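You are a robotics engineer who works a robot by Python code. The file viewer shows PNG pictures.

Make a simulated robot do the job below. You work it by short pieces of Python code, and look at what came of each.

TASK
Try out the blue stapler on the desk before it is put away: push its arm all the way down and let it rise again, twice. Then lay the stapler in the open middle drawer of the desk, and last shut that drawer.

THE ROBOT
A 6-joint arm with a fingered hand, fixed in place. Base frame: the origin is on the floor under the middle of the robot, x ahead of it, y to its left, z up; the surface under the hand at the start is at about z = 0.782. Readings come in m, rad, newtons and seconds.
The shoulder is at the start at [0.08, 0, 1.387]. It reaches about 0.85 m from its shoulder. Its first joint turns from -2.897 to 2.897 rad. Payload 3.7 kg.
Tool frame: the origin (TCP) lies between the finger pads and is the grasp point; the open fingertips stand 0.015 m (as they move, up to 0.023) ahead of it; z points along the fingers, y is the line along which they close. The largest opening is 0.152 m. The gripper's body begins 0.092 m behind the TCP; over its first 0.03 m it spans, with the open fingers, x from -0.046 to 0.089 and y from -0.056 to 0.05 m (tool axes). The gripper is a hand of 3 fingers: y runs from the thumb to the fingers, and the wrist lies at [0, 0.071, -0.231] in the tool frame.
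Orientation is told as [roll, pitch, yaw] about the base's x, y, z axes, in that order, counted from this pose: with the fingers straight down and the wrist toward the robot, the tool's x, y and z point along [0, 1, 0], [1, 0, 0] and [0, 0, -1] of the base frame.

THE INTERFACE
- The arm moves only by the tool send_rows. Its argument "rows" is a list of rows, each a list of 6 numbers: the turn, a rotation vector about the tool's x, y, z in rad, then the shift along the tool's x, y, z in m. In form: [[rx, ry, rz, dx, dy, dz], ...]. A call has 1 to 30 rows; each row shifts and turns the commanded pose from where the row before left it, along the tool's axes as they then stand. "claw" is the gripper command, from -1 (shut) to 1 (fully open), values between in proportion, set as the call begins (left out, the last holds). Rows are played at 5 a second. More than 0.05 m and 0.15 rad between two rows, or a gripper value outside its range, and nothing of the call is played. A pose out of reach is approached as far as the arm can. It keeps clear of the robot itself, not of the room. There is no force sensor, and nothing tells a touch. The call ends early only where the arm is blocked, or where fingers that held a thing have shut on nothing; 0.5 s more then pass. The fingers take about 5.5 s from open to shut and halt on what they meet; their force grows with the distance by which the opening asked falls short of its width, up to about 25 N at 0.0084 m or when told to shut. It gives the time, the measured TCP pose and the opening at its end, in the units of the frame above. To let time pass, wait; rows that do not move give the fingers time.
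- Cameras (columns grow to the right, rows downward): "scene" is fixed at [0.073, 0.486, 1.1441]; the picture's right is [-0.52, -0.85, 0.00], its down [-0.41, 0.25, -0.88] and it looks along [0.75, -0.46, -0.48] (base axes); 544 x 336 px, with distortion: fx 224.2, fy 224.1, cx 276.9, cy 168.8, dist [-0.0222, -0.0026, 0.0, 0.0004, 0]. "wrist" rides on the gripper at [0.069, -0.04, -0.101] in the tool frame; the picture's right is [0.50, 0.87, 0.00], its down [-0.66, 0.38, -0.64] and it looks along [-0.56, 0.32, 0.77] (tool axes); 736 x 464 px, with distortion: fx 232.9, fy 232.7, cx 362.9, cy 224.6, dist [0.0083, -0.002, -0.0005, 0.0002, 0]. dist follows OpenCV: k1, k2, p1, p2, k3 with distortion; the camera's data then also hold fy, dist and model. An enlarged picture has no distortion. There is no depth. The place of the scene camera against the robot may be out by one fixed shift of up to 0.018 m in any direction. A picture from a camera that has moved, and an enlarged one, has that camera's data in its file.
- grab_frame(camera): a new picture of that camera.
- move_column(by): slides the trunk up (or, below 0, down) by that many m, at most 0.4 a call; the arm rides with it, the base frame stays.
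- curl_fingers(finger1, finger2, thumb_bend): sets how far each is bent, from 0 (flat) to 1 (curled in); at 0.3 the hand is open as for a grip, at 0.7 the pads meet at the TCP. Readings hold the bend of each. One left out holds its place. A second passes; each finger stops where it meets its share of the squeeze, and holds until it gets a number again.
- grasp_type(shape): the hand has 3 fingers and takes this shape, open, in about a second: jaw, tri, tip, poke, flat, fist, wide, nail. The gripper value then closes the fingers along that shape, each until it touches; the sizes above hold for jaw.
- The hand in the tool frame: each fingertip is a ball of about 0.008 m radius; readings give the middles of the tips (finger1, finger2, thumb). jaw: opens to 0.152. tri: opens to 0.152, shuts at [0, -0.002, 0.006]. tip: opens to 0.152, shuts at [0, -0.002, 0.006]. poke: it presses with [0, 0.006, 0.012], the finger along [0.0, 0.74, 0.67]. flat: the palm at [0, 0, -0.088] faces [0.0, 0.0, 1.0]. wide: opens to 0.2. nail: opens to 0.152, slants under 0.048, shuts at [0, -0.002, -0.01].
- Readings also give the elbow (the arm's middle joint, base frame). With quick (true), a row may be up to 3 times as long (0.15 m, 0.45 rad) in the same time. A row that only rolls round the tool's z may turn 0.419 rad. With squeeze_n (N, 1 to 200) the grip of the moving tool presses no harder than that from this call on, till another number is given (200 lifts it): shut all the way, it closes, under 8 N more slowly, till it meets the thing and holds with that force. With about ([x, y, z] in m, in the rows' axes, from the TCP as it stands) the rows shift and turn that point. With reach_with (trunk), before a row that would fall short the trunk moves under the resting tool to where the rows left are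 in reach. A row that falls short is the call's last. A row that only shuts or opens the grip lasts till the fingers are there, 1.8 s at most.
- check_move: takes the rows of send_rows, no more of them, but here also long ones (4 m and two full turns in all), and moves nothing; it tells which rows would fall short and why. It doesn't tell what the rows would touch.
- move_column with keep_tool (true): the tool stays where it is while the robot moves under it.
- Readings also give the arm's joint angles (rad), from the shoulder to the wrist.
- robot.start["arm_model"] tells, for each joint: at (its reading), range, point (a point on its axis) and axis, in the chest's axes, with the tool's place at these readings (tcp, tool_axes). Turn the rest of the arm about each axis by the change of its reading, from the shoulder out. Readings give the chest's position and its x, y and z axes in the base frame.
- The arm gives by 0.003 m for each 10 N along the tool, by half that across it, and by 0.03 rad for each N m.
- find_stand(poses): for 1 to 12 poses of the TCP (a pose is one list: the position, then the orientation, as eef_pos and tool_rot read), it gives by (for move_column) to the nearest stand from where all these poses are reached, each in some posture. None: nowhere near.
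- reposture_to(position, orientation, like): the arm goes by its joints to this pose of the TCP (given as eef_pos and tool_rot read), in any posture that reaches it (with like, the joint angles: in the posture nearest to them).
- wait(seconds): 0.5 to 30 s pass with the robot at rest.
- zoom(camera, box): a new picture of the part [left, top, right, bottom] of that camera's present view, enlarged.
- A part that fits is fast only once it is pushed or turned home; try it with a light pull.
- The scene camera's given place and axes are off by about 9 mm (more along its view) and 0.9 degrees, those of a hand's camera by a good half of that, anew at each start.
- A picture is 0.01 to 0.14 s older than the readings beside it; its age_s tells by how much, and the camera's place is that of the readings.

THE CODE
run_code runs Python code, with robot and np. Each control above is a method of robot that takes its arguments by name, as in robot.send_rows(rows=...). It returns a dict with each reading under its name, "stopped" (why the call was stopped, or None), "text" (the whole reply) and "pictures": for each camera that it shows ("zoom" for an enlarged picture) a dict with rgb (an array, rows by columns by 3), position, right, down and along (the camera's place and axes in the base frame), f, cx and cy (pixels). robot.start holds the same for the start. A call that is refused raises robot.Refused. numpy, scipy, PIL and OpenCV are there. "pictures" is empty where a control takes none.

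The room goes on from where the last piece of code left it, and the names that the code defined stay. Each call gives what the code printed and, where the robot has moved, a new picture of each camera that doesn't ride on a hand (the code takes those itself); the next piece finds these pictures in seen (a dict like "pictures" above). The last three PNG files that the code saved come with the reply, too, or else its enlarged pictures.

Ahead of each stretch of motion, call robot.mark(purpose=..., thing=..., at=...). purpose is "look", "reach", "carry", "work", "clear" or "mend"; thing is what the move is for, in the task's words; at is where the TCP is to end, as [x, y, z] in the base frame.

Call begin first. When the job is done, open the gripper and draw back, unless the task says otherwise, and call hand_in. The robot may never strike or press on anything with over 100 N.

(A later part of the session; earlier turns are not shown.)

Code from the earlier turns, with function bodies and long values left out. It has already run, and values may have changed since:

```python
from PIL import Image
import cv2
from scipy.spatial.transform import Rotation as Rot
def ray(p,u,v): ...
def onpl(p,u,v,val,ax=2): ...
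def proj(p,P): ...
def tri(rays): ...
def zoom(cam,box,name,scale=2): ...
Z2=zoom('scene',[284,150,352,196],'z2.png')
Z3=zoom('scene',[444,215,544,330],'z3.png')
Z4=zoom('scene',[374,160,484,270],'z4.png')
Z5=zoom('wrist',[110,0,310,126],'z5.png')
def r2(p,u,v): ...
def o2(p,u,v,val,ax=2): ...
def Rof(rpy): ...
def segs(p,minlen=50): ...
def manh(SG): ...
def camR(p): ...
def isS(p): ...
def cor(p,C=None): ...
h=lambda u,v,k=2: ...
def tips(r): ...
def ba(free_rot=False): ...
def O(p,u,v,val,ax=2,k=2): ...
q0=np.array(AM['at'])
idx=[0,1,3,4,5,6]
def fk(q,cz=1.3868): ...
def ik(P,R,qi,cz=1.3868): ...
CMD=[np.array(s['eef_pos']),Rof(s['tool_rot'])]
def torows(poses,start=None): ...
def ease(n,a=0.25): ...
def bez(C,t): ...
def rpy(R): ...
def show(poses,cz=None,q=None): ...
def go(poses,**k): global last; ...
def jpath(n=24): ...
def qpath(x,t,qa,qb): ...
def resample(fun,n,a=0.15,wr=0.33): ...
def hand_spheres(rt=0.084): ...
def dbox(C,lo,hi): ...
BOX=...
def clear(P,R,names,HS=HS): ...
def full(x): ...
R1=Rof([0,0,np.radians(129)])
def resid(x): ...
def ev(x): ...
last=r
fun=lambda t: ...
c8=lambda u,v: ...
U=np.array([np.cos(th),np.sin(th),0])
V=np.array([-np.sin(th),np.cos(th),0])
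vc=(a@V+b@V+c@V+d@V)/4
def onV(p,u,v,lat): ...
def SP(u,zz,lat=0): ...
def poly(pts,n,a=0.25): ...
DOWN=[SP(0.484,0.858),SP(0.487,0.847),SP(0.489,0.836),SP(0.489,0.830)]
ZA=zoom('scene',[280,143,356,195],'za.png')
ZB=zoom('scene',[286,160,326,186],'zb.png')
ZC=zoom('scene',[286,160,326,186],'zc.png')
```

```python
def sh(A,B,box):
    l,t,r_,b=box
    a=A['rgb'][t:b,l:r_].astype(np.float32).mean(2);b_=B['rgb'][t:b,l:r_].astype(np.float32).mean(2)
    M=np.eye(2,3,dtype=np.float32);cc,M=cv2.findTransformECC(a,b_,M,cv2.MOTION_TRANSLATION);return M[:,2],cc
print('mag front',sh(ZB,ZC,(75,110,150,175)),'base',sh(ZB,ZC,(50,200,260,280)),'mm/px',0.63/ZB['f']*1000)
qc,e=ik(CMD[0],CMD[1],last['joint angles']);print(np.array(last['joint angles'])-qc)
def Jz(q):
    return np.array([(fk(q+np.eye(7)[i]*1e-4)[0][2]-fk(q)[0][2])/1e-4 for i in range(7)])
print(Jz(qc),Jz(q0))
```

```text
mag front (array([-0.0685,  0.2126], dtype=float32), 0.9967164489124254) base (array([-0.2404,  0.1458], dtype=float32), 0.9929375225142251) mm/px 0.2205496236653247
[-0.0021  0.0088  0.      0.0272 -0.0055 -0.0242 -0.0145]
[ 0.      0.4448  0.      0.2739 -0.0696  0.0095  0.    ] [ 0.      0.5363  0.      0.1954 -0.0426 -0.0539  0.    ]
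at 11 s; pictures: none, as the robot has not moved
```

```python
UPP=SP(0.483,0.868)
robot.mark(purpose='work',thing='the arm of the blue stapler',at=UPP.tolist())
r=go([(p,R1) for p in poly([CMD[0],SP(0.489,0.838),SP(0.487,0.847),SP(0.484,0.858),UPP],7)])
ZD=zoom('scene',[284,150,352,196],'zd.png')
print('cap front',sh(Z2,ZD,(70,95,160,145)),'base',sh(Z2,ZD,(50,155,260,250)),'rear',sh(Z2,ZD,(380,140,480,300)))
```

```text
time: 12.6
eef_pos: [0.4983, 0.1526, 0.8678]
tool_rot: [-0.001, -0.003, 2.247]
finger_gap: 0.0
shape: jaw
bend: [0.7, 0.7, 0.7]
fingertips: [[0.0056, 0.003, 0.0051], [-0.0069, 0.0041, 0.0075], [-0.0004, -0.0087, 0.0062]]
joint angles: [-0.504, 0.396, 0.0, 1.354, -0.684, -1.599, -1.819]
elbow: [0.2256, 0.079, 1.087]
joints allow a turn about the tool's z of: [0.873, -1.047]
trunk travel left (down, up): [-0.748, 0.092]
chest position: [0.0, -0.0002, 1.3879]
chest axes: [[1.0, 0.0, 0.0001], [0.0, 1.0, -0.0001], [-0.0001, 0.0001, 1.0]]
stopped None err [ 0.0001  0.0003 -0.0002] [ 0.003   0.0011 -0.0045]
zd.png (333, 544, 3)
cap front (array([-0.1768,  0.1003], dtype=float32), 0.9926693845690321) base (array([-0.3679,  0.0243], dtype=float32), 0.9985503001342478) rear (array([-0.2851,  0.0398], dtype=float32), 0.9973210615785991)
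at 13 s; pictures: scene, zd.png
```

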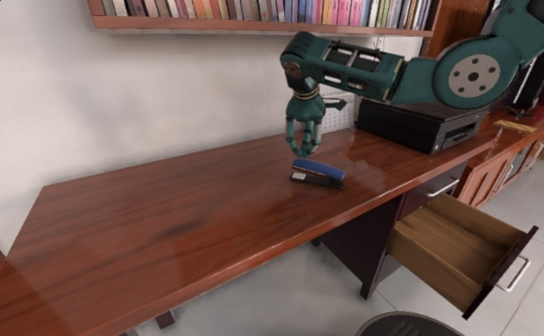

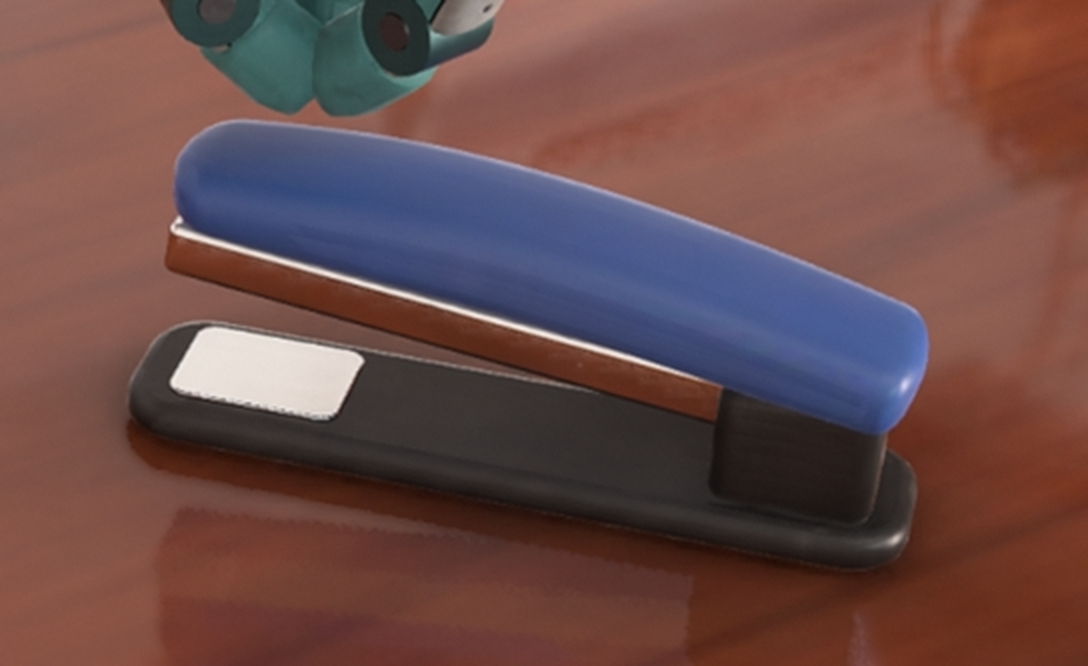

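```python
DOWN=[SP(0.484,0.858),SP(0.487,0.847),SP(0.4885,0.837),SP(0.4885,0.828)]
robot.mark(purpose='work',thing='the arm of the blue stapler',at=DOWN[-1].tolist())
r=go([(p,R1) for p in poly([CMD[0]]+DOWN,8)])
ZE=zoom('scene',[286,160,326,186],'ze.png')
print('mag front',sh(ZC,ZE,(75,110,150,175)),'base',sh(ZC,ZE,(50,200,260,280)))
```

```text
time: 14.7
eef_pos: [0.5047, 0.156, 0.8369]
tool_rot: [-0.009, 0.007, 2.249]
finger_gap: 0.0028
shape: jaw
bend: [0.72, 0.71, 0.69]
fingertips: [[0.0049, 0.0028, 0.0041], [-0.0065, 0.0028, 0.0042], [-0.0005, -0.0061, 0.0044]]
joint angles: [-0.51, 0.424, 0.0, 1.187, -0.695, -1.489, -1.721]
elbow: [0.2337, 0.0855, 1.0914]
joints allow a turn about the tool's z of: [1.222, -1.047]
trunk travel left (down, up): [-0.748, 0.092]
chest position: [-0.002, -0.0009, 1.3874]
chest axes: [[1.0, -0.0002, 0.002], [0.0002, 1.0, 0.0009], [-0.002, -0.0009, 1.0]]
stopped None err [0.0022 0.0003 0.0089] [ 0.0002 -0.0114 -0.0024]
ze.png (333, 544, 3)
mag front (array([-0.1806, -0.0267], dtype=float32), 0.99567837951595) base (array([-0.2468,  0.0078], dtype=float32), 0.9953950020154172)
at 15 s; pictures: scene, ze.png
```

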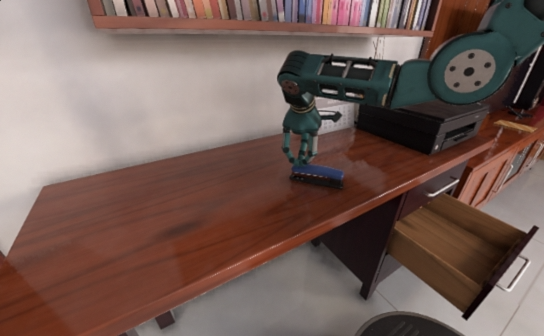

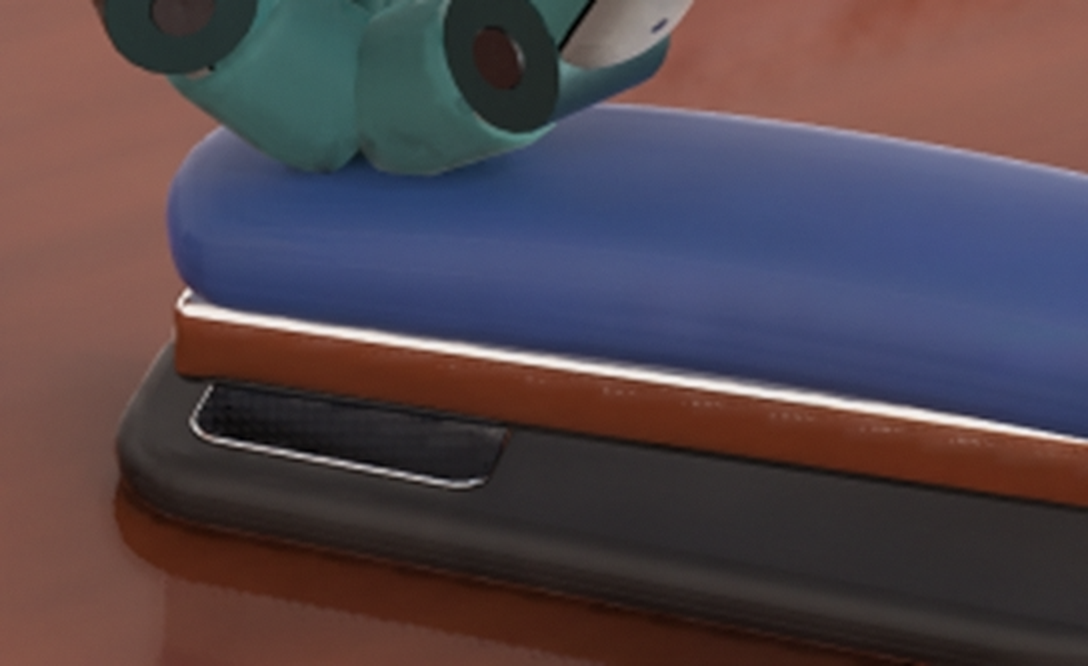

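```python
UPP=SP(0.482,0.866)
robot.mark(purpose='work',thing='the arm of the blue stapler',at=UPP.tolist())
r=go([(p,R1) for p in poly([CMD[0],SP(0.4885,0.838),SP(0.487,0.847),SP(0.484,0.858),UPP],6)])
ZF=zoom('scene',[284,150,352,196],'zf.png')
print('cap front',sh(Z2,ZF,(70,95,160,145)),'base',sh(Z2,ZF,(50,155,260,250)),'rear',sh(Z2,ZF,(380,140,480,300)))
def T2_(*obs): return tri([ray(cor(p),*h(u,v)) for p,u,v in obs])
print('box far top',T2_((Z3,880,107),(Z5,400,735)),T2_((Z3,855,103),(Z5,428,710)))
print('front near top outer',O(Z3,695,402,0.069,0),'near bottom',O(Z3,543,587,0.069,0))
print('box near top inner',O(Z3,608,387,0.098,0),'box near bottom',O(Z3,522,541,0.086,0))
print('floor far front corner',O(Z5,622,642,0.098,0),O(Z5,622,642,-0.657,1))
print('floor far edge',O(Z3,760,216,-0.657,1),O(Z4,500,280,-0.657,1))
print('near side at cabinet',O(Z4,328,400,0.478),'far',O(Z4,632,199,0.478))
print('handle feet',O(Z3,712,388,0.069,0),O(Z3,838,230,0.069,0))
```

```text
time: 16.4
eef_pos: [0.4971, 0.1504, 0.8656]
tool_rot: [0.0, -0.001, 2.247]
finger_gap: 0.0
shape: jaw
bend: [0.71, 0.71, 0.71]
fingertips: [[0.0051, 0.0028, 0.005], [-0.0052, 0.003, 0.0067], [-0.0008, -0.0058, 0.0056]]
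joint angles: [-0.504, 0.389, 0.0, 1.354, -0.684, -1.595, -1.813]
elbow: [0.2228, 0.0774, 1.0848]
joints allow a turn about the tool's z of: [0.873, -1.047]
trunk travel left (down, up): [-0.748, 0.092]
chest position: [-0.0009, -0.0005, 1.3873]
chest axes: [[1.0, 0.0, 0.0001], [0.0, 1.0, -0.0001], [-0.0001, 0.0001, 1.0]]
stopped None err [-0.0003 -0.0013 -0.0004] [ 0.0008  0.0006 -0.0045]
zf.png (333, 544, 3)
cap front (array([-0.2613,  0.1929], dtype=float32), 0.9873721468761554) base (array([-0.4249,  0.1021], dtype=float32), 0.9982649012636025) rear (array([-0.2774,  0.0691], dtype=float32), 0.9976795948501036)
box far top (array([ 0.0876, -0.672 ,  0.4787]), [np.float64(0.0005523425348170322), np.float64(0.0005523425348169068)]) (array([ 0.0978, -0.6563,  0.4822]), [np.float64(0.00020723276994763032), np.float64(0.00020723276994755988)])
front near top outer [ 0.069  -0.0716  0.6557] near bottom [ 0.069  -0.0173  0.572 ]
box near top inner [ 0.098  -0.2973  0.4412] box near bottom [ 0.086  -0.2503  0.3401]
floor far front corner [ 0.098  -0.6584  0.3588] [ 0.0993 -0.657   0.3618]
floor far edge [ 0.1005 -0.657   0.3594] [ 0.4619 -0.657   0.3598]
near side at cabinet [ 0.3915 -0.2526  0.478 ] far [ 0.4032 -0.6776  0.478 ]
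handle feet [0.069  0.0637 0.7763] [ 0.069  -0.065   0.7638]
at 16 s; pictures: scene, zf.png
```

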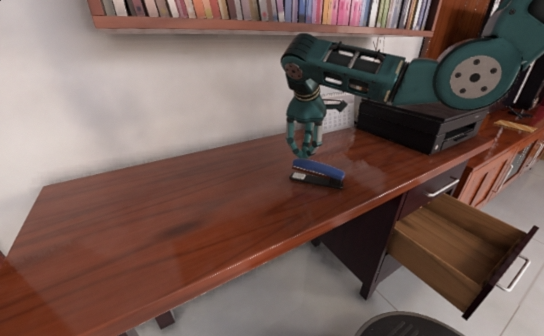

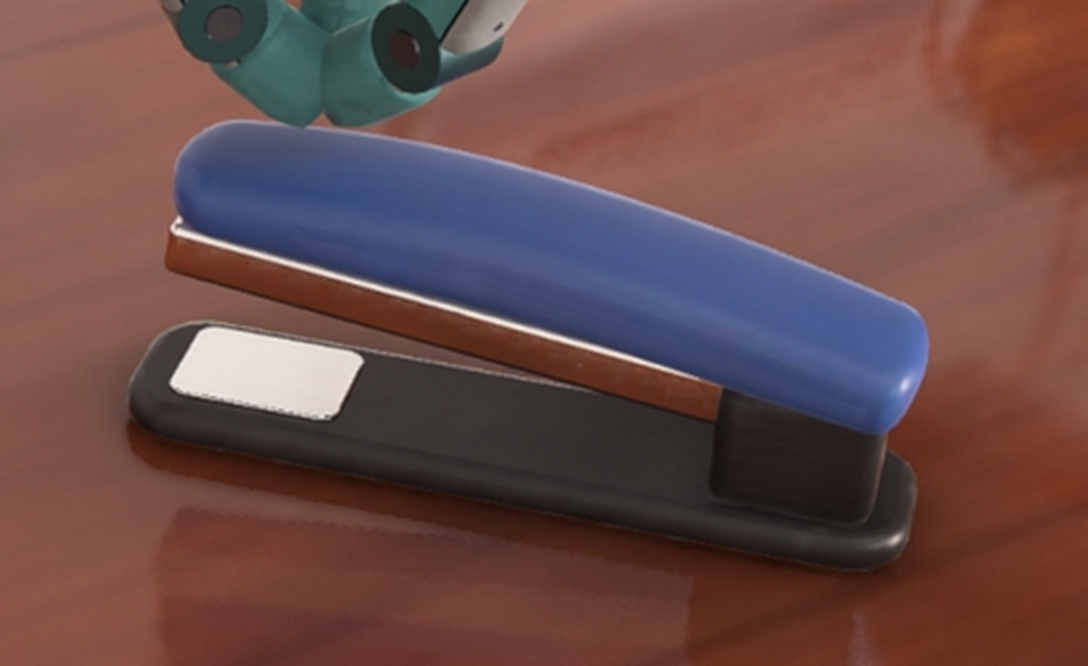

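```python
print('front near top outer',O(Z3,695,402,0.522),'near bottom',O(Z3,543,587,-0.24,1))
for zz in [0.42,0.44,0.46,0.48]: print('handle',O(Z3,712,388,zz),O(Z3,838,230,zz),O(Z3,783,420,zz),O(Z3,893,262,zz))
print('top handle',O(Z4,500,190,0.378,0),O(Z4,668,103,0.378,0))
zt=O(Z4,500,190,0.378,0)[2];print(O(Z4,548,210,zt),O(Z4,710,118,zt))
def Rg(yaw,tilt=7): return Rof([0,0,np.radians(yaw)])@Rot.from_rotvec([0,-np.radians(tilt),0]).as_matrix()
RG=Rg(129);print(RG,RG[:,2]@U)
GC=SP(0.438,0.8245)   # between the fingertip middles, on the stapler's middle plane
GT=np.array([0,-0.0085,0.007])
PG=GC-RG@GT;print(PG,ik(PG,RG,last['joint angles']))
for yaw in [90,75,60]:
  for P,cz in [((0.22,-0.45,0.86),1.387),((0.22,-0.45,0.80),1.387),((0.22,-0.45,0.41),0.99),((0.22,-0.45,0.41),1.04),((0.22,-0.45,0.41),1.1),((0.22,-0.45,0.58),1.04),((0.22,-0.45,0.58),1.1)]:
    q,e=ik(np.array(P),Rg(yaw),[1.1,.3,0,1.4,-.3,-1.2,-2.6],cz);print(yaw,P,cz,q[idx].round(2),round(e,4),fk(q,cz)[2][[3,5]].round(3).tolist())
```

```text
front near top outer [ 0.068  -0.2327  0.522 ] near bottom [ 0.0675 -0.24    0.3308]
handle [ 0.0654 -0.3757  0.42  ] [ 0.0657 -0.5973  0.42  ] [ 0.0354 -0.3867  0.42  ] [ 0.0373 -0.5945  0.42  ]
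handle [ 0.0656 -0.3511  0.44  ] [ 0.0659 -0.5663  0.44  ] [ 0.0365 -0.3617  0.44  ] [ 0.0383 -0.5636  0.44  ]
handle [ 0.0658 -0.3264  0.46  ] [ 0.0661 -0.5353  0.46  ] [ 0.0375 -0.3367  0.46  ] [ 0.0393 -0.5327  0.46  ]
handle [ 0.066  -0.3017  0.48  ] [ 0.0663 -0.5044  0.48  ] [ 0.0386 -0.3118  0.48  ] [ 0.0403 -0.5018  0.48  ]
top handle [ 0.378  -0.3514  0.6235] [ 0.378  -0.5722  0.6188]
[ 0.3501 -0.3556  0.6235] [ 0.3498 -0.5657  0.6235]
[[-0.7714 -0.6293  0.0947]
 [-0.6246  0.7771  0.0767]
 [-0.1219  0.     -0.9925]] 0.12186934340514746
[0.4572 0.13   0.8314] (array([-0.4929,  0.16  ,  0.    ,  1.5623, -0.6645, -1.476 , -1.7338]), np.float64(2.0072199897667507e-11))
90 (0.22, -0.45, 0.86) 1.387 [ 1.28  0.29  1.48 -0.1  -1.07 -2.79] 0.0 [[0.117, -0.127, 1.07], [0.192, -0.379, 1.089]]
90 (0.22, -0.45, 0.8) 1.387 [ 1.28  0.3   1.24 -0.12 -0.84 -2.76] 0.0 [[0.118, -0.129, 1.072], [0.192, -0.379, 1.029]]
90 (0.22, -0.45, 0.41) 0.99 [ 1.28  0.3   1.27 -0.12 -0.87 -2.77] 0.0 [[0.118, -0.128, 0.674], [0.192, -0.379, 0.639]]
90 (0.22, -0.45, 0.41) 1.04 [ 1.28  0.34  1.01 -0.15 -0.65 -2.72] 0.0 [[0.122, -0.142, 0.731], [0.192, -0.379, 0.639]]
90 (0.22, -0.45, 0.41) 1.1 [ 1.28  0.61  0.24 -0.59 -0.17 -2.26] 0.0005 [[0.143, -0.214, 0.84], [0.192, -0.379, 0.639]]
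90 (0.22, -0.45, 0.58) 1.04 [ 1.28  0.33  1.68 -0.1  -1.31 -2.82] 0.0 [[0.121, -0.138, 0.729], [0.192, -0.379, 0.809]]
90 (0.22, -0.45, 0.58) 1.1 [ 1.28  0.29  1.5  -0.1  -1.1  -2.8 ] 0.0 [[0.118, -0.127, 0.784], [0.192, -0.379, 0.809]]
75 (0.22, -0.45, 0.86) 1.387 [ 1.23  0.3   1.47 -0.32 -1.14 -2.46] 0.0 [[0.124, -0.126, 1.071], [0.211, -0.374, 1.089]]
75 (0.22, -0.45, 0.8) 1.387 [ 1.23  0.31  1.23 -0.37 -0.92 -2.37] 0.0 [[0.125, -0.129, 1.072], [0.211, -0.374, 1.029]]
75 (0.22, -0.45, 0.41) 0.99 [ 1.23  0.3   1.26 -0.36 -0.94 -2.38] 0.0 [[0.125, -0.128, 0.675], [0.211, -0.374, 0.639]]
75 (0.22, -0.45, 0.41) 1.04 [ 1.23  0.35  1.   -0.44 -0.74 -2.27] 0.0 [[0.129, -0.141, 0.731], [0.211, -0.374, 0.639]]
75 (0.22, -0.45, 0.41) 1.1 [ 1.23  0.61  0.24 -1.01 -0.34 -1.61] 0.0013 [[0.154, -0.211, 0.84], [0.211, -0.373, 0.64]]
75 (0.22, -0.45, 0.58) 1.04 [ 1.23  0.33  1.68 -0.3  -1.36 -2.54] 0.0 [[0.128, -0.137, 0.729], [0.211, -0.374, 0.809]]
75 (0.22, -0.45, 0.58) 1.1 [ 1.23  0.3   1.5  -0.32 -1.16 -2.47] 0.0 [[0.124, -0.126, 0.784], [0.211, -0.374, 0.809]]
60 (0.22, -0.45, 0.86) 1.387 [ 1.19  0.32  1.44 -0.49 -1.25 -2.16] 0.0 [[0.132, -0.13, 1.074], [0.231, -0.375, 1.089]]
60 (0.22, -0.45, 0.8) 1.387 [ 1.19  0.33  1.19 -0.55 -1.04 -2.03] 0.0 [[0.134, -0.134, 1.076], [0.231, -0.375, 1.029]]
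60 (0.22, -0.45, 0.41) 0.99 [ 1.19  0.33  1.23 -0.54 -1.07 -2.05] 0.0 [[0.133, -0.133, 0.678], [0.231, -0.375, 0.639]]
60 (0.22, -0.45, 0.41) 1.04 [ 1.19  0.38  0.95 -0.62 -0.88 -1.9 ] 0.0 [[0.139, -0.147, 0.736], [0.231, -0.375, 0.639]]
60 (0.22, -0.45, 0.41) 1.1 [ 1.19  0.62  0.24 -1.05 -0.54 -1.35] 0.0057 [[0.164, -0.209, 0.842], [0.229, -0.37, 0.643]]
60 (0.22, -0.45, 0.58) 1.04 [ 1.19  0.35  1.64 -0.47 -1.46 -2.27] 0.0 [[0.137, -0.14, 0.732], [0.231, -0.375, 0.809]]
60 (0.22, -0.45, 0.58) 1.1 [ 1.19  0.32  1.46 -0.49 -1.27 -2.17] 0.0 [[0.133, -0.131, 0.787], [0.231, -0.375, 0.809]]
at 16 s; pictures: none, as the robot has not moved
```

```python
def slerp(Ra,Rb,t): return Ra@Rot.from_rotvec(t*Rot.from_matrix(Ra.T@Rb).as_rotvec()).as_matrix()
n=17;Pa=CMD[0].copy();Ra=CMD[1]
sm=lambda x:(lambda y:y*y*(3-2*y))(np.clip(x,0,1))
poses=[]
for i in range(1,n+1):
    a=sm(i/13);b=sm((i-9.5)/7.5)
    P=Pa+(PG-Pa)*a;P[2]=Pa[2]+(PG[2]-Pa[2])*b
    poses.append((P,slerp(Ra,RG,a)))
print([round(p[0][2],3) for p in poses])
robot.mark(purpose='reach',thing='the blue stapler',at=PG.tolist())
# hold the descent until the fingers have spread past the cap
n=19;poses=[]
for i in range(1,n+1):
    a=sm(i/14);b=sm((i-11)/8)
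    P=Pa+(PG-Pa)*a;P[2]=Pa[2]+(PG[2]-Pa[2])*b
    poses.append((P,slerp(Ra,RG,a)))
r=go(poses,claw=0.05)
for P in tips(last): print(round(P@U,4),round(P@V-vc,4),round(P[2],4))
ZG=zoom('scene',[275,135,365,195],'zg.png')
W4=robot.grab_frame(camera='wrist')['pictures']['wrist'];Image.fromarray(W4['rgb']).resize((1472,928),Image.LANCZOS).save('w4.png')
```

```text
[np.float64(0.866), np.float64(0.866), np.float64(0.866), np.float64(0.866), np.float64(0.866), np.float64(0.866), np.float64(0.866), np.float64(0.866), np.float64(0.866), np.float64(0.866), np.float64(0.862), np.float64(0.857), np.float64(0.85), np.float64(0.844), np.float64(0.838), np.float64(0.833), np.float64(0.831)]
time: 20.5
eef_pos: [0.4576, 0.1297, 0.8303]
tool_rot: [-0.116, 0.0, 2.248]
finger_gap: 0.081
shape: jaw
bend: [0.49, 0.49, 0.49]
fingertips: [[0.0424, 0.0246, 0.0054], [-0.0413, 0.024, 0.0054], [-0.0001, -0.0494, 0.0053]]
joint angles: [-0.494, 0.164, 0.0, 1.552, -0.667, -1.477, -1.73]
elbow: [0.1606, 0.0472, 1.0573]
joints allow a turn about the tool's z of: [1.047, -1.047]
trunk travel left (down, up): [-0.748, 0.092]
chest position: [-0.0006, -0.0006, 1.3873]
chest axes: [[1.0, 0.0, -0.0001], [0.0, 1.0, 0.0], [0.0001, 0.0, 1.0]]
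stopped None err [ 0.0004 -0.0003 -0.0011] [-0.0039  0.0048 -0.0035]
0.3958 0.0327 0.82
0.479 0.0318 0.8297
0.4378 -0.0414 0.825
zg.png (333, 544, 3)
at 21 s; pictures: scene, zg.png, w4.png
```

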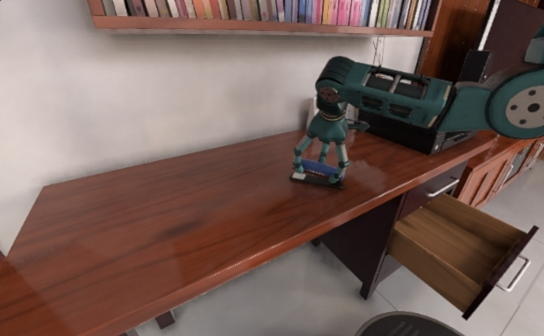

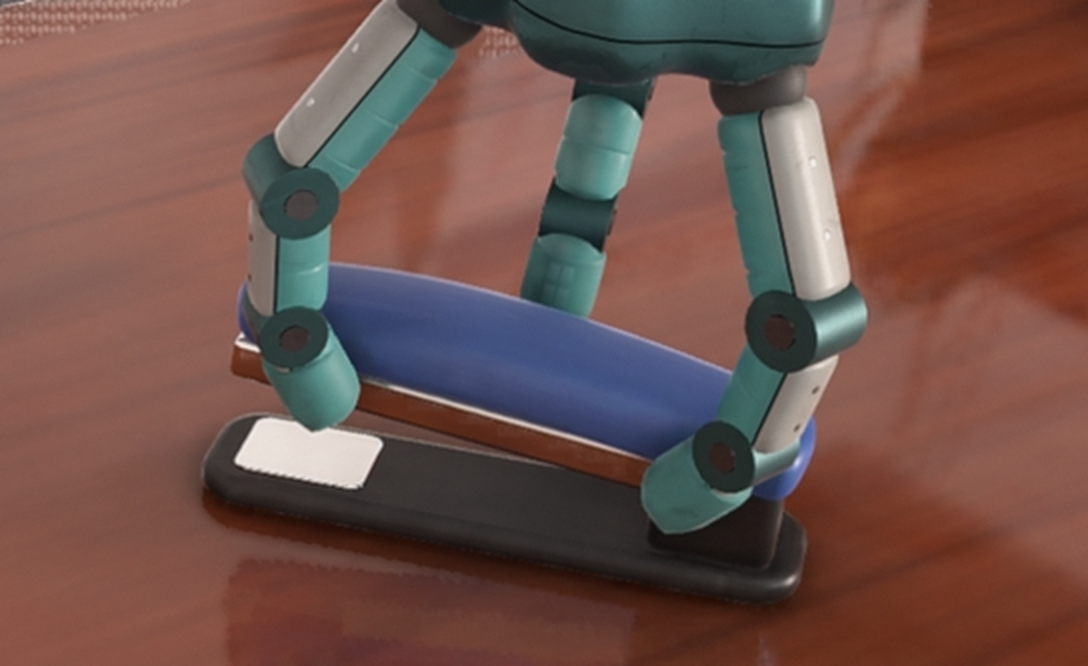

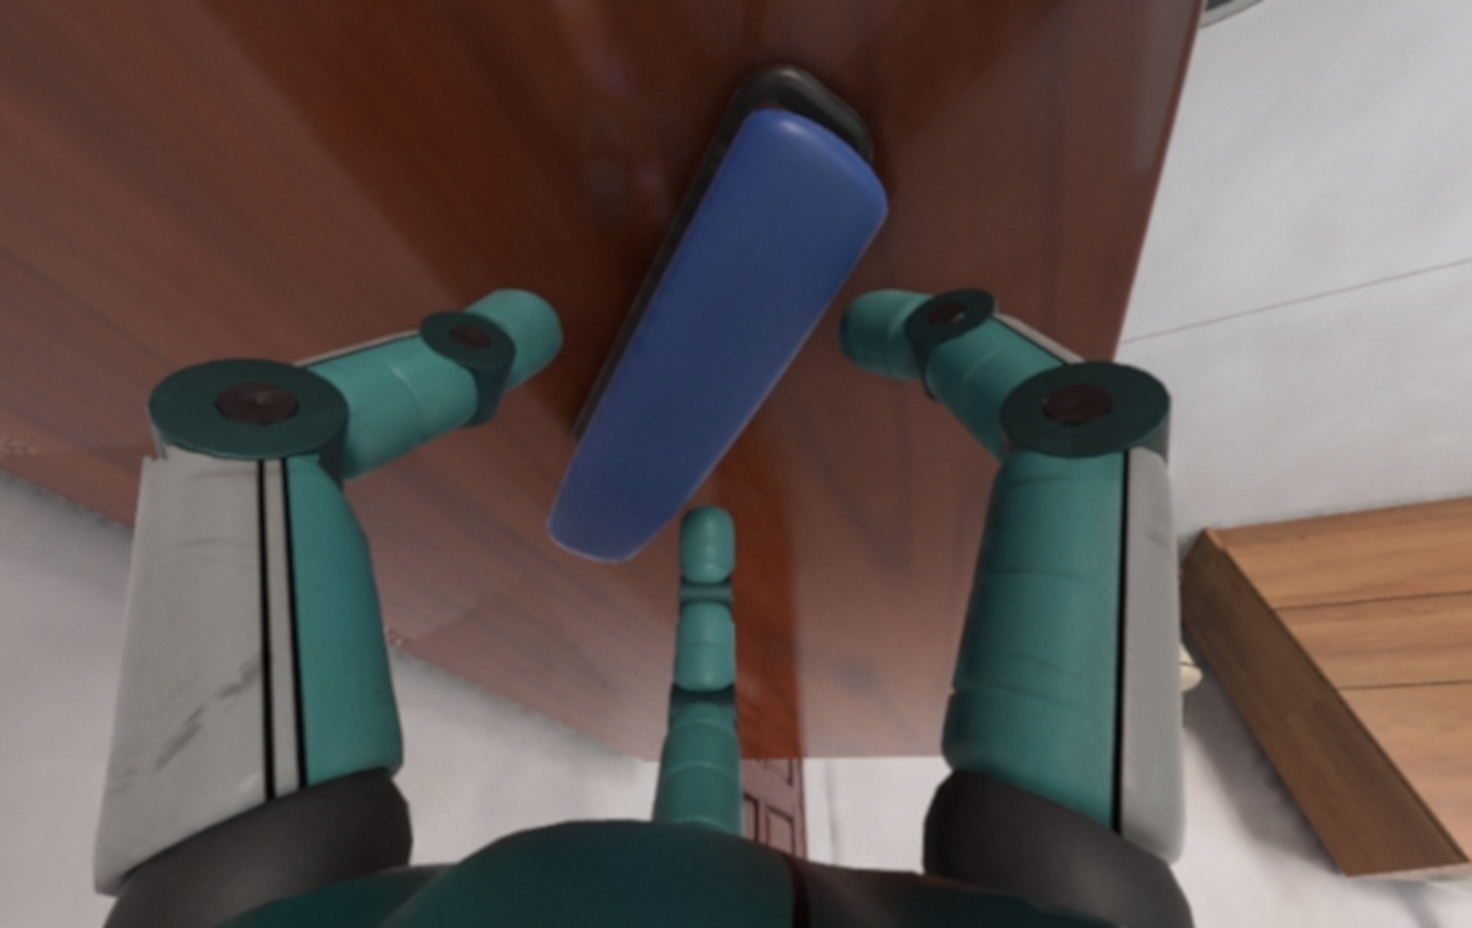

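```python
r=go([(CMD[0],CMD[1])],claw=-1,squeeze_n=18)
for P in tips(last): print(round(P@U,4),round(P@V-vc,4),round(P[2],4))
ZH=zoom('scene',[275,135,365,195],'zh.png')
W5=robot.grab_frame(camera='wrist')['pictures']['wrist'];Image.fromarray(W5['rgb']).resize((1472,928),Image.LANCZOS).save('w5.png');rg=last
```

```text
time: 22.6
eef_pos: [0.4575, 0.1301, 0.8303]
tool_rot: [-0.116, 0.0, 2.248]
finger_gap: 0.046
shape: jaw
bend: [0.62, 0.62, 0.57]
fingertips: [[0.0223, 0.0116, 0.0036], [-0.0209, 0.0121, 0.0032], [-0.0003, -0.0343, 0.0064]]
joint angles: [-0.494, 0.164, 0.0, 1.552, -0.667, -1.477, -1.728]
elbow: [0.1579, 0.044, 1.0588]
joints allow a turn about the tool's z of: [1.047, -1.047]
trunk travel left (down, up): [-0.748, 0.092]
chest position: [-0.0006, -0.0004, 1.3873]
chest axes: [[1.0, 0.0, 0.0], [0.0, 1.0, -0.0001], [0.0, 0.0001, 1.0]]
stopped None err [ 0.0003  0.0001 -0.0011] [-0.0039  0.0048 -0.0035]
0.4157 0.02 0.8241
0.4586 0.0204 0.8295
0.4383 -0.0259 0.824
zh.png (333, 544, 3)
at 23 s; pictures: scene, zh.png, w5.png
```

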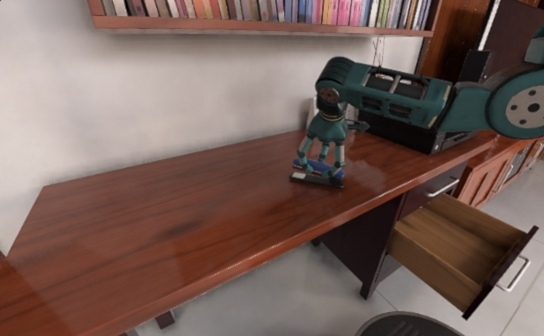

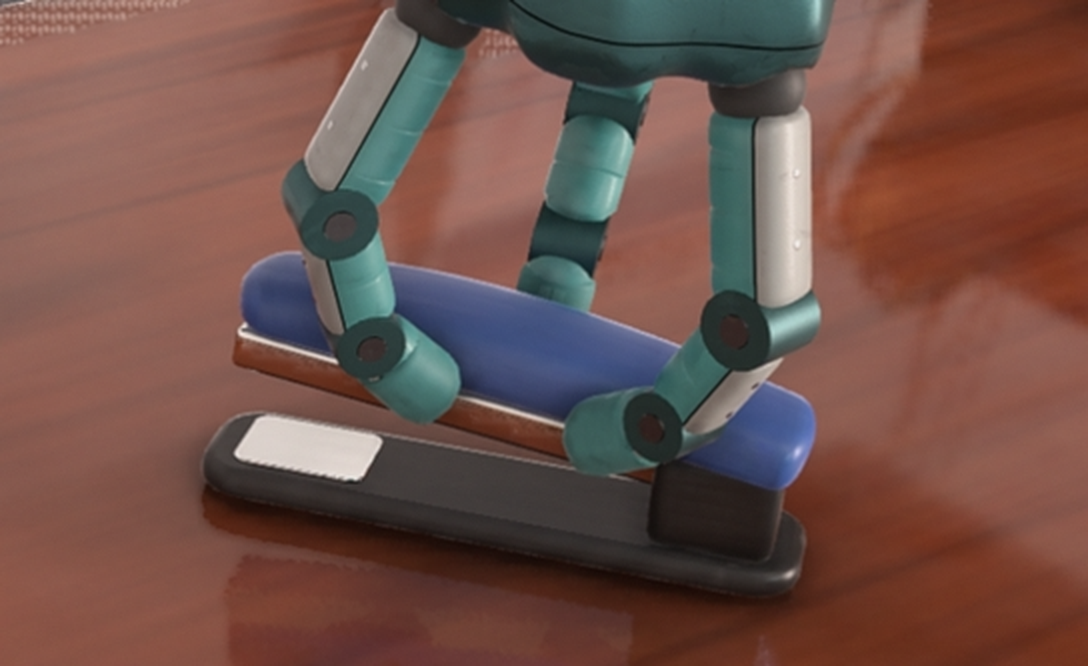

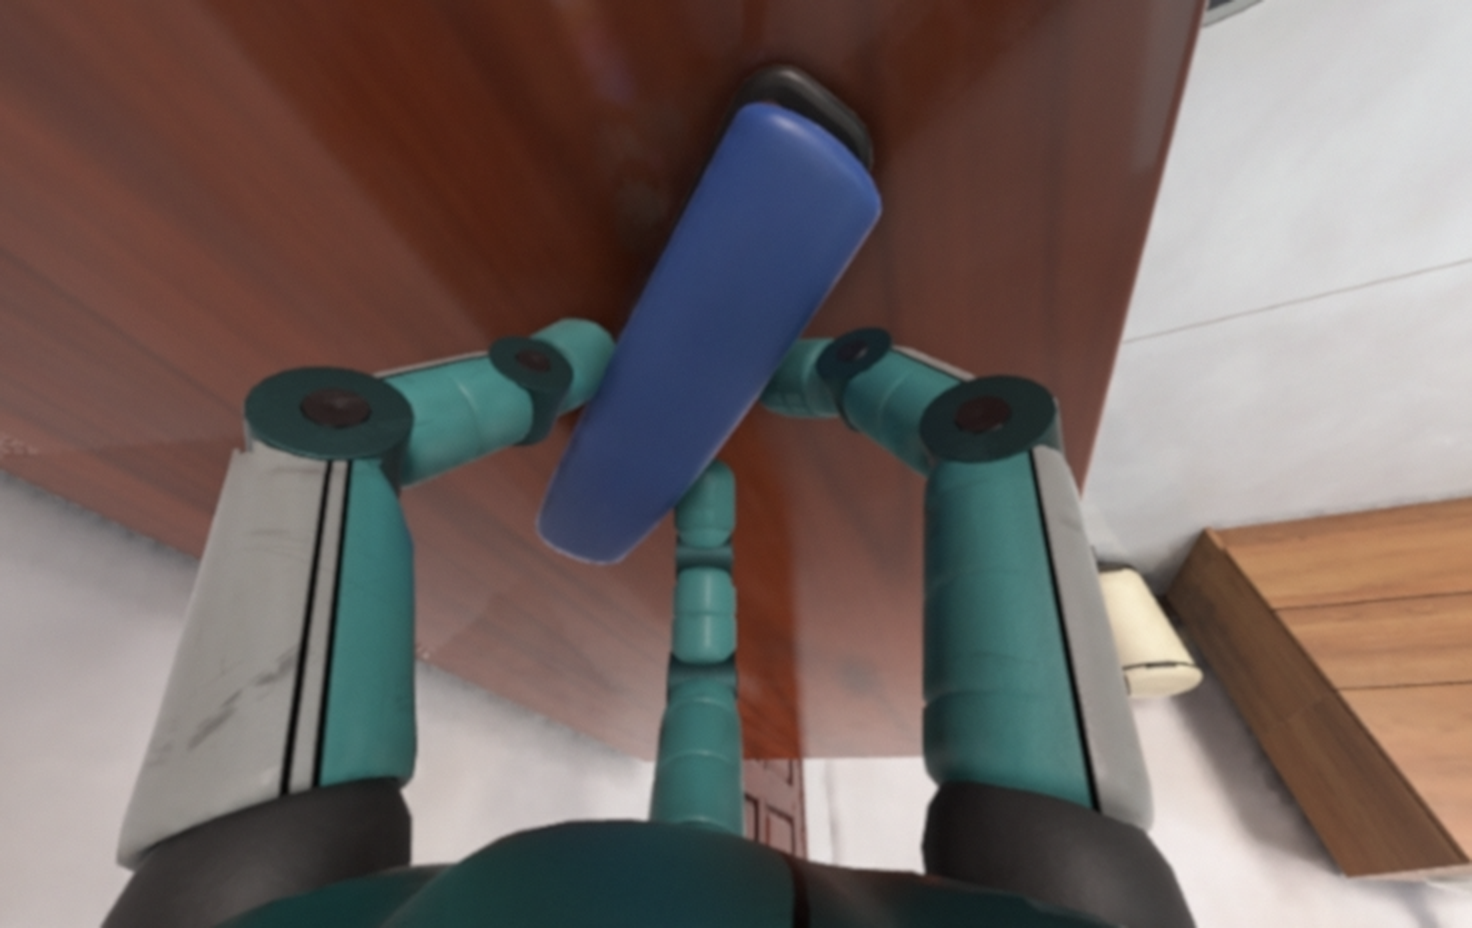

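```python
PD=np.array([0.218,-0.452,0.409])
robot.mark(purpose='carry',thing='the blue stapler',at=PD.tolist())
PL=PG+[-0.003,-0.006,0.03]
r=go([(bez([PG,PG+[0,0,.02],PL],t),RG) for t in ease(5,0.3)])
ZI=zoom('scene',[275,128,365,188],'zi.png')
W6=robot.grab_frame(camera='wrist')['pictures']['wrist'];Image.fromarray(W6['rgb']).resize((1472,928),Image.LANCZOS).save('w6.png');rl=last
print(sh(W5,W6,(372,52,442,120)),sh(W5,W6,(265,240,330,288)))
```

```text
time: 24.1
eef_pos: [0.4534, 0.1249, 0.8607]
tool_rot: [-0.118, 0.0, 2.248]
finger_gap: 0.0455
shape: jaw
bend: [0.62, 0.62, 0.57]
fingertips: [[0.0223, 0.0116, 0.0036], [-0.0209, 0.0121, 0.0032], [-0.0003, -0.0343, 0.0064]]
joint angles: [-0.485, 0.15, 0.0, 1.681, -0.66, -1.562, -1.808]
elbow: [0.1565, 0.0418, 1.0556]
joints allow a turn about the tool's z of: [0.698, -1.047]
trunk travel left (down, up): [-0.748, 0.092]
chest position: [-0.0004, -0.0005, 1.3873]
chest axes: [[1.0, 0.0, -0.0002], [0.0, 1.0, -0.0001], [0.0002, 0.0001, 1.0]]
stopped None err [-0.0008  0.0009 -0.0007] [-0.0026  0.0032 -0.0035]
zi.png (333, 544, 3)
(array([ 0.2959, -0.3787], dtype=float32), 0.9791789648793078) (array([ 0.9432, -0.4899], dtype=float32), 0.9015422490790351)
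at 24 s; pictures: scene, zi.png, w6.png
```

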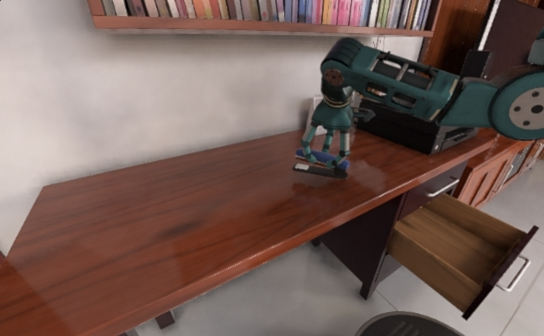

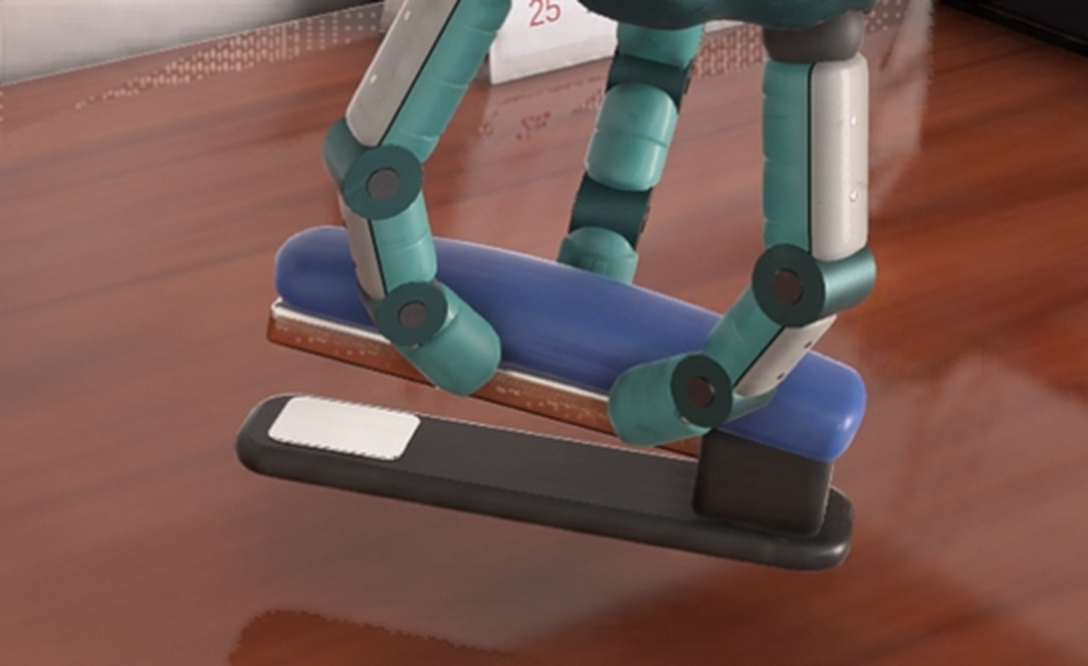

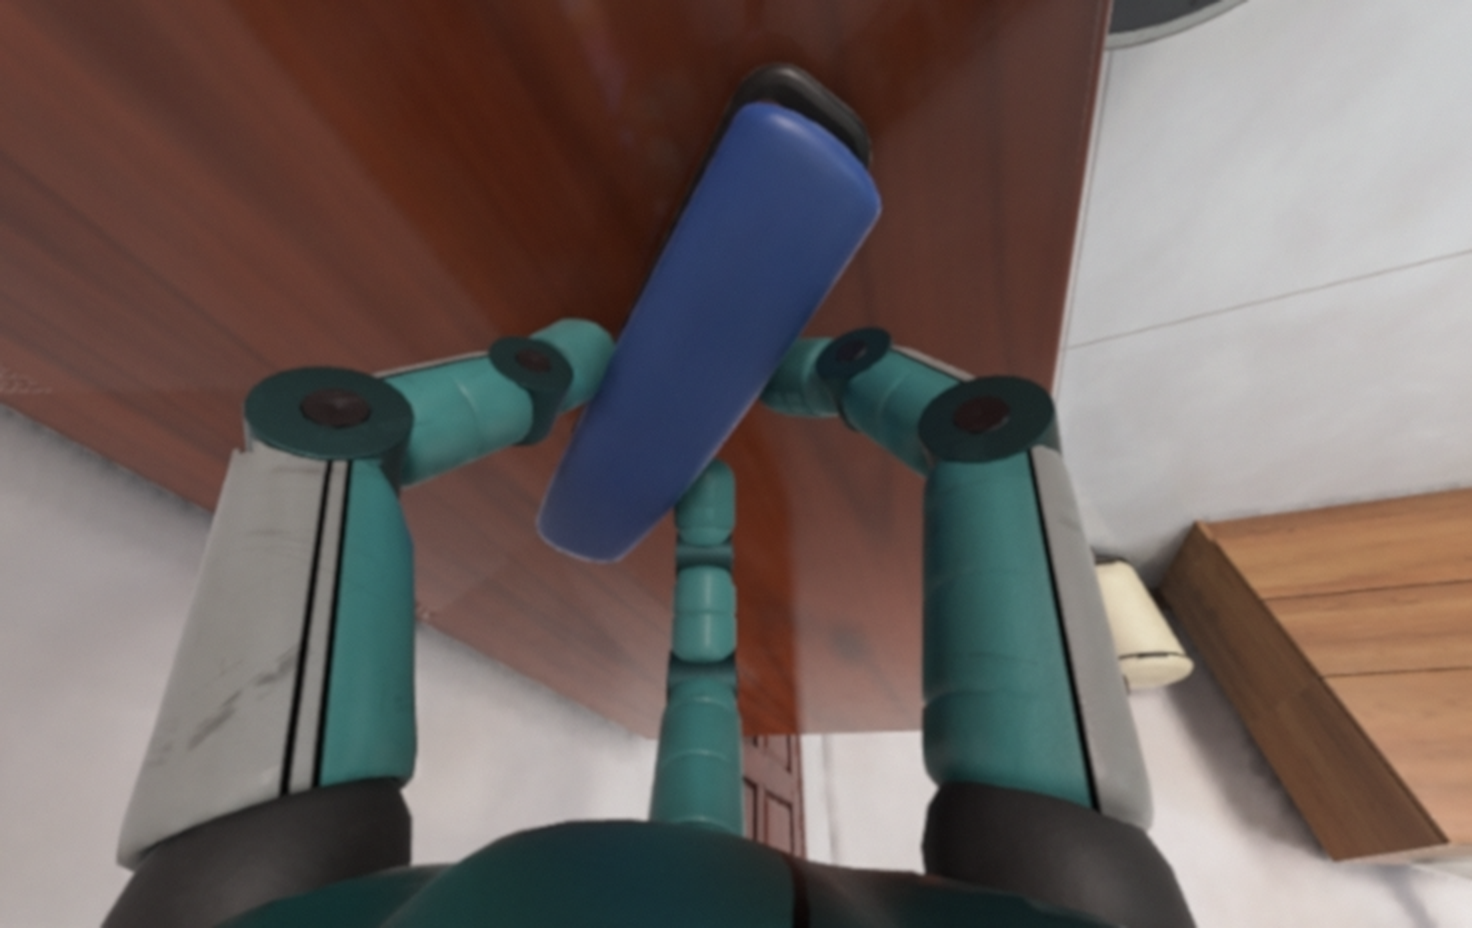

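```python
RD=Rot.from_rotvec([-np.radians(3),0,0]).as_matrix()@Rg(90)
PA=np.array([0.216,-0.452,0.835])
fun=lambda t:(bez([PL,[0.38,-0.03,0.885],[0.235,-0.27,0.875],PA],t),slerp(RG,RD,t))
carry=[fun(t) for t in resample(fun,22,0.25)]
qA=show(carry)
STP=np.array([RG.T@(SP(u,zz,l)-PG) for u in(0.367,0.515) for zz in(0.782,0.84) for l in(-.019,.019)])
print([round(min(dbox(P+STP@R.T,*BOX['printer']).min(),clear(P,R,['printer'])[0]),3) for P,R in carry])
print([round(dbox(P+STP@R.T,*BOX['desk']).min(),3) for P,R in carry])
print(robot.check_move(rows=torows(carry))['text'])
for cz in [1.0]:
  for tilt in [45,58]:
    for roll in [0,30,60,90]:
      q=qA
      for x in [0.03,0.2,0.365]:
        R=Rg(90,tilt)@Rot.from_rotvec([0,0,np.radians(roll)]).as_matrix()
        q,e=ik(np.array([x,-0.45,0.49]),R,q,cz);print(cz,tilt,roll,x,q[idx].round(2),round(e,3),fk(q,cz)[2][5].round(2))
```

```text
[0.453 0.121 0.862] [ -7.   0. 129.] q [-0.48  0.14  1.7  -0.66 -1.56 -1.82] e0.000 wr [0.387 0.159 1.091] el [0.15 0.04 1.05] 0.004 0.003
[0.448 0.112 0.863] [ -7.   0. 128.] q [-0.46  0.12  1.73 -0.66 -1.57 -1.83] e0.000 wr [0.383 0.151 1.092] el [0.15 0.03 1.05] 0.013 0.010
[0.441 0.097 0.865] [ -7.   0. 127.] q [-0.43  0.09  1.78 -0.66 -1.58 -1.84] e0.000 wr [0.376 0.137 1.094] el [0.14 0.03 1.05] 0.021 0.017
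[0.43  0.076 0.867] [ -7.   0. 125.] q [-0.39  0.04  1.84 -0.66 -1.59 -1.86] e0.000 wr [0.366 0.118 1.096] el [0.13 0.02 1.05] 0.029 0.024
[0.416 0.048 0.87 ] [ -7.   0. 123.] q [-0.33 -0.01  1.92 -0.65 -1.58 -1.89] e0.000 wr [0.353 0.094 1.098] el [0.11 0.01 1.05] 0.036 0.031
[0.399 0.015 0.872] [ -7.   1. 121.] q [-0.24 -0.08  2.   -0.64 -1.57 -1.94] e0.000 wr [0.338 0.064 1.1  ] el [0.09 0.   1.04] 0.042 0.037
[ 0.381 -0.019  0.873] [ -7.   1. 118.] q [-0.14 -0.14  2.06 -0.62 -1.53 -1.99] e0.000 wr [0.322 0.033 1.101] el [ 0.07 -0.    1.04] 0.041 0.038
[ 0.364 -0.053  0.874] [ -7.   1. 116.] q [-0.01 -0.19  2.11 -0.59 -1.48 -2.05] e0.000 wr [0.307 0.002 1.102] el [ 0.05 -0.    1.05] 0.040 0.038
[ 0.347 -0.087  0.874] [ -7.   1. 114.] q [ 0.14 -0.23  2.14 -0.54 -1.42 -2.14] e0.000 wr [ 0.291 -0.029  1.101] el [0.04 0.01 1.05] 0.040 0.038
[ 0.33  -0.122  0.873] [ -7.   1. 112.] q [ 0.3  -0.26  2.16 -0.49 -1.35 -2.24] e0.000 wr [ 0.276 -0.061  1.101] el [0.03 0.02 1.05] 0.039 0.038
[ 0.313 -0.156  0.872] [ -7.   2. 109.] q [ 0.47 -0.26  2.16 -0.42 -1.29 -2.35] e0.000 wr [ 0.262 -0.093  1.099] el [0.03 0.03 1.05] 0.039 0.038
[ 0.297 -0.191  0.87 ] [ -7.   2. 107.] q [ 0.64 -0.25  2.14 -0.35 -1.24 -2.47] e0.000 wr [ 0.248 -0.125  1.097] el [0.04 0.03 1.05] 0.039 0.038
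[ 0.282 -0.226  0.867] [ -7.   2. 105.] q [ 0.79 -0.21  2.1  -0.27 -1.2  -2.57] e0.000 wr [ 0.236 -0.158  1.094] el [0.05 0.03 1.05] 0.039 0.038
[ 0.267 -0.262  0.864] [ -7.   2. 103.] q [ 0.93 -0.16  2.04 -0.21 -1.17 -2.67] e0.000 wr [ 0.224 -0.191  1.091] el [0.07 0.02 1.04] 0.039 0.038
[ 0.254 -0.298  0.86 ] [ -7.   2. 100.] q [ 1.04 -0.1   1.97 -0.16 -1.14 -2.73] e0.000 wr [ 0.213 -0.224  1.087] el [ 0.08 -0.    1.04] 0.040 0.038
[ 0.242 -0.334  0.856] [-7.  2. 98.] q [ 1.12 -0.03  1.87 -0.13 -1.11 -2.78] e0.000 wr [ 0.204 -0.258  1.082] el [ 0.09 -0.02  1.05] 0.041 0.038
[ 0.232 -0.369  0.851] [-7.  3. 96.] q [ 1.19  0.05  1.76 -0.11 -1.07 -2.8 ] e0.000 wr [ 0.196 -0.291  1.076] el [ 0.1  -0.05  1.05] 0.041 0.037
[ 0.225 -0.399  0.846] [-7.  3. 94.] q [ 1.23  0.12  1.66 -0.11 -1.03 -2.81] e0.000 wr [ 0.192 -0.319  1.071] el [ 0.1  -0.07  1.05] 0.035 0.031
[ 0.22  -0.422  0.841] [-7.  3. 92.] q [ 1.26  0.18  1.56 -0.11 -0.99 -2.8 ] e0.000 wr [ 0.189 -0.341  1.066] el [ 0.11 -0.09  1.06] 0.028 0.024
[ 0.218 -0.439  0.838] [-7.  3. 91.] q [ 1.28  0.22  1.49 -0.12 -0.96 -2.79] e0.000 wr [ 0.188 -0.357  1.063] el [ 0.11 -0.1   1.06] 0.020 0.017
[ 0.216 -0.449  0.836] [-7.  3. 90.] q [ 1.28  0.25  1.44 -0.12 -0.94 -2.78] e0.000 wr [ 0.188 -0.366  1.061] el [ 0.11 -0.11  1.07] 0.012 0.010
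[ 0.216 -0.452  0.835] [-7.  3. 90.] q [ 1.29  0.26  1.42 -0.13 -0.93 -2.78] e0.000 wr [ 0.188 -0.369  1.06 ] el [ 0.11 -0.12  1.07] 0.004 0.003
[np.float64(0.323), np.float64(0.315), np.float64(0.301), np.float64(0.282), np.float64(0.258), np.float64(0.231), np.float64(0.205), np.float64(0.172), np.float64(0.136), np.float64(0.103), np.float64(0.076), np.float64(0.063), np.float64(0.071), np.float64(0.051), np.float64(0.049), np.float64(0.062), np.float64(0.073), np.float64(0.08), np.float64(0.084), np.float64(0.085), np.float64(0.086), np.float64(0.086)]
[np.float64(0.03), np.float64(0.032), np.float64(0.034), np.float64(0.036), np.float64(0.038), np.float64(0.04), np.float64(0.041), np.float64(0.042), np.float64(0.042), np.float64(0.041), np.float64(0.04), np.float64(0.038), np.float64(0.035), np.float64(0.032), np.float64(0.028), np.float64(0.025), np.float64(0.024), np.float64(0.026), np.float64(0.028), np.float64(0.03), np.float64(0.031), np.float64(0.031)]
every row is in reach
fingertips at the last pose, as now bent (base frame): [[0.194, -0.44, 0.828], [0.237, -0.44, 0.833], [0.216, -0.486, 0.831]]
1.0 45 0 0.03 [ 1.94  0.3   1.53  0.65 -1.27 -3.  ] 0.1 [-0.06 -0.37  0.72]
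1.0 45 0 0.2 [ 1.63  0.22  1.48  0.67 -1.   -3.  ] 0.03 [ 0.06 -0.37  0.67]
1.0 45 0 0.365 [ 1.26  0.31  1.27  0.53 -0.69 -2.78] 0.0 [ 0.2  -0.38  0.65]
1.0 45 30 0.03 [ 2.02  0.41  1.2   0.59 -1.23 -2.92] 0.0 [-0.11 -0.39  0.68]
1.0 45 30 0.2 [ 1.62  0.27  1.42  0.39 -1.11 -2.49] 0.0 [ 0.06 -0.39  0.68]
1.0 45 30 0.365 [ 1.21  0.36  1.29  0.12 -0.96 -2.05] 0.0 [ 0.23 -0.39  0.68]
1.0 45 60 0.03 [ 1.96  0.47  1.18  0.27 -1.4  -2.36] 0.0 [-0.09 -0.41  0.7 ]
1.0 45 60 0.2 [ 1.57  0.35  1.37  0.15 -1.39 -1.96] 0.0 [ 0.08 -0.41  0.7 ]
1.0 45 60 0.365 [ 1.19  0.46  1.19  0.02 -1.29 -1.58] 0.0 [ 0.25 -0.41  0.7 ]
1.0 45 90 0.03 [ 1.92  0.58  1.01  0.08 -1.62 -1.92] 0.0 [-0.08 -0.45  0.7 ]
1.0 45 90 0.2 [ 1.56  0.47  1.2   0.09 -1.67 -1.55] 0.0 [ 0.09 -0.45  0.7 ]
1.0 45 90 0.365 [ 1.21  0.59  0.98  0.08 -1.54 -1.21] 0.0 [ 0.25 -0.45  0.7 ]
1.0 58 0 0.03 [ 2.03  0.31  1.45  0.85 -1.29 -3.  ] 0.113 [-0.1  -0.36  0.7 ]
1.0 58 0 0.2 [ 1.69  0.21  1.43  0.86 -0.99 -3.  ] 0.054 [ 0.04 -0.37  0.66]
1.0 58 0 0.365 [ 1.32  0.28  1.19  0.9  -0.61 -3.  ] 0.012 [ 0.18 -0.37  0.62]
1.0 58 30 0.03 [ 2.09  0.48  0.97  0.81 -1.23 -3.  ] 0.008 [-0.14 -0.39  0.65]
1.0 58 30 0.2 [ 1.72  0.29  1.25  0.69 -1.05 -2.65] 0.0 [ 0.02 -0.39  0.64]
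1.0 58 30 0.365 [ 1.3   0.33  1.2   0.45 -0.8  -2.22] 0.0 [ 0.19 -0.39  0.64]
1.0 58 60 0.03 [ 2.05  0.56  0.9   0.49 -1.34 -2.48] 0.0 [-0.13 -0.41  0.66]
1.0 58 60 0.2 [ 1.67  0.37  1.23  0.41 -1.3  -2.08] 0.0 [ 0.04 -0.41  0.66]
1.0 58 60 0.365 [ 1.28  0.42  1.14  0.28 -1.14 -1.7 ] 0.0 [ 0.2  -0.41  0.66]
1.0 58 90 0.03 [ 2.    0.71  0.65  0.29 -1.49 -2.05] 0.0 [-0.13 -0.45  0.67]
1.0 58 90 0.2 [ 1.66  0.49  1.05  0.31 -1.57 -1.66] 0.0 [ 0.04 -0.45  0.67]
1.0 58 90 0.365 [ 1.3   0.56  0.93  0.31 -1.41 -1.33] 0.0 [ 0.21 -0.45  0.67]
at 24 s; pictures: scene
```

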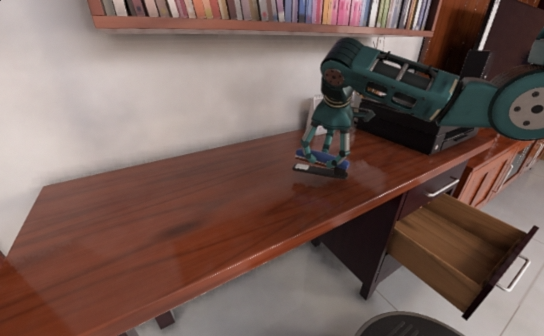

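```python
RD=Rot.from_rotvec([-np.radians(2.5),0,0]).as_matrix()@Rg(90)
fun=lambda t:(bez([PL,[0.405,-0.04,0.885],[0.235,-0.27,0.88],PA],t),slerp(RG,RD,t))
carry=[fun(t) for t in resample(fun,22,0.25)]
print(min(min(dbox(P+STP@R.T,*BOX['printer']).min(),clear(P,R,['printer'])[0]) for P,R in carry))
c=robot.check_move(rows=torows(carry))
if 'every row is in reach' in c['text']:
    r=go(carry)
    W7=robot.grab_frame(camera='wrist')['pictures']['wrist'];Image.fromarray(W7['rgb']).resize((1472,928),Image.LANCZOS).save('w7.png')
    ZJ=zoom('scene',[430,110,530,180],'zj.png')
else: print(c['text'])
```

```text
0.04538520420496017
time: 29.0
eef_pos: [0.2154, -0.4522, 0.8348]
tool_rot: [-0.12, 0.047, 1.575]
finger_gap: 0.0476
shape: jaw
bend: [0.62, 0.62, 0.56]
fingertips: [[0.0224, 0.0129, 0.0039], [-0.0209, 0.0121, 0.0032], [0.0003, -0.034, 0.0055]]
joint angles: [1.288, 0.26, 0.0, 1.417, -0.122, -0.934, -2.787]
elbow: [0.1126, -0.1207, 1.066]
joints allow a turn about the tool's z of: [2.443, 0.0]
trunk travel left (down, up): [-0.748, 0.092]
chest position: [-0.0007, -0.0009, 1.3873]
chest axes: [[1.0, 0.0, 0.0], [0.0, 1.0, 0.0002], [0.0, -0.0002, 1.0]]
stopped None err [-0.0006 -0.0002 -0.0002] [-0.0034  0.0022  0.0041]
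zj.png (333, 544, 3)
at 29 s; pictures: scene, w7.png, zj.png
```

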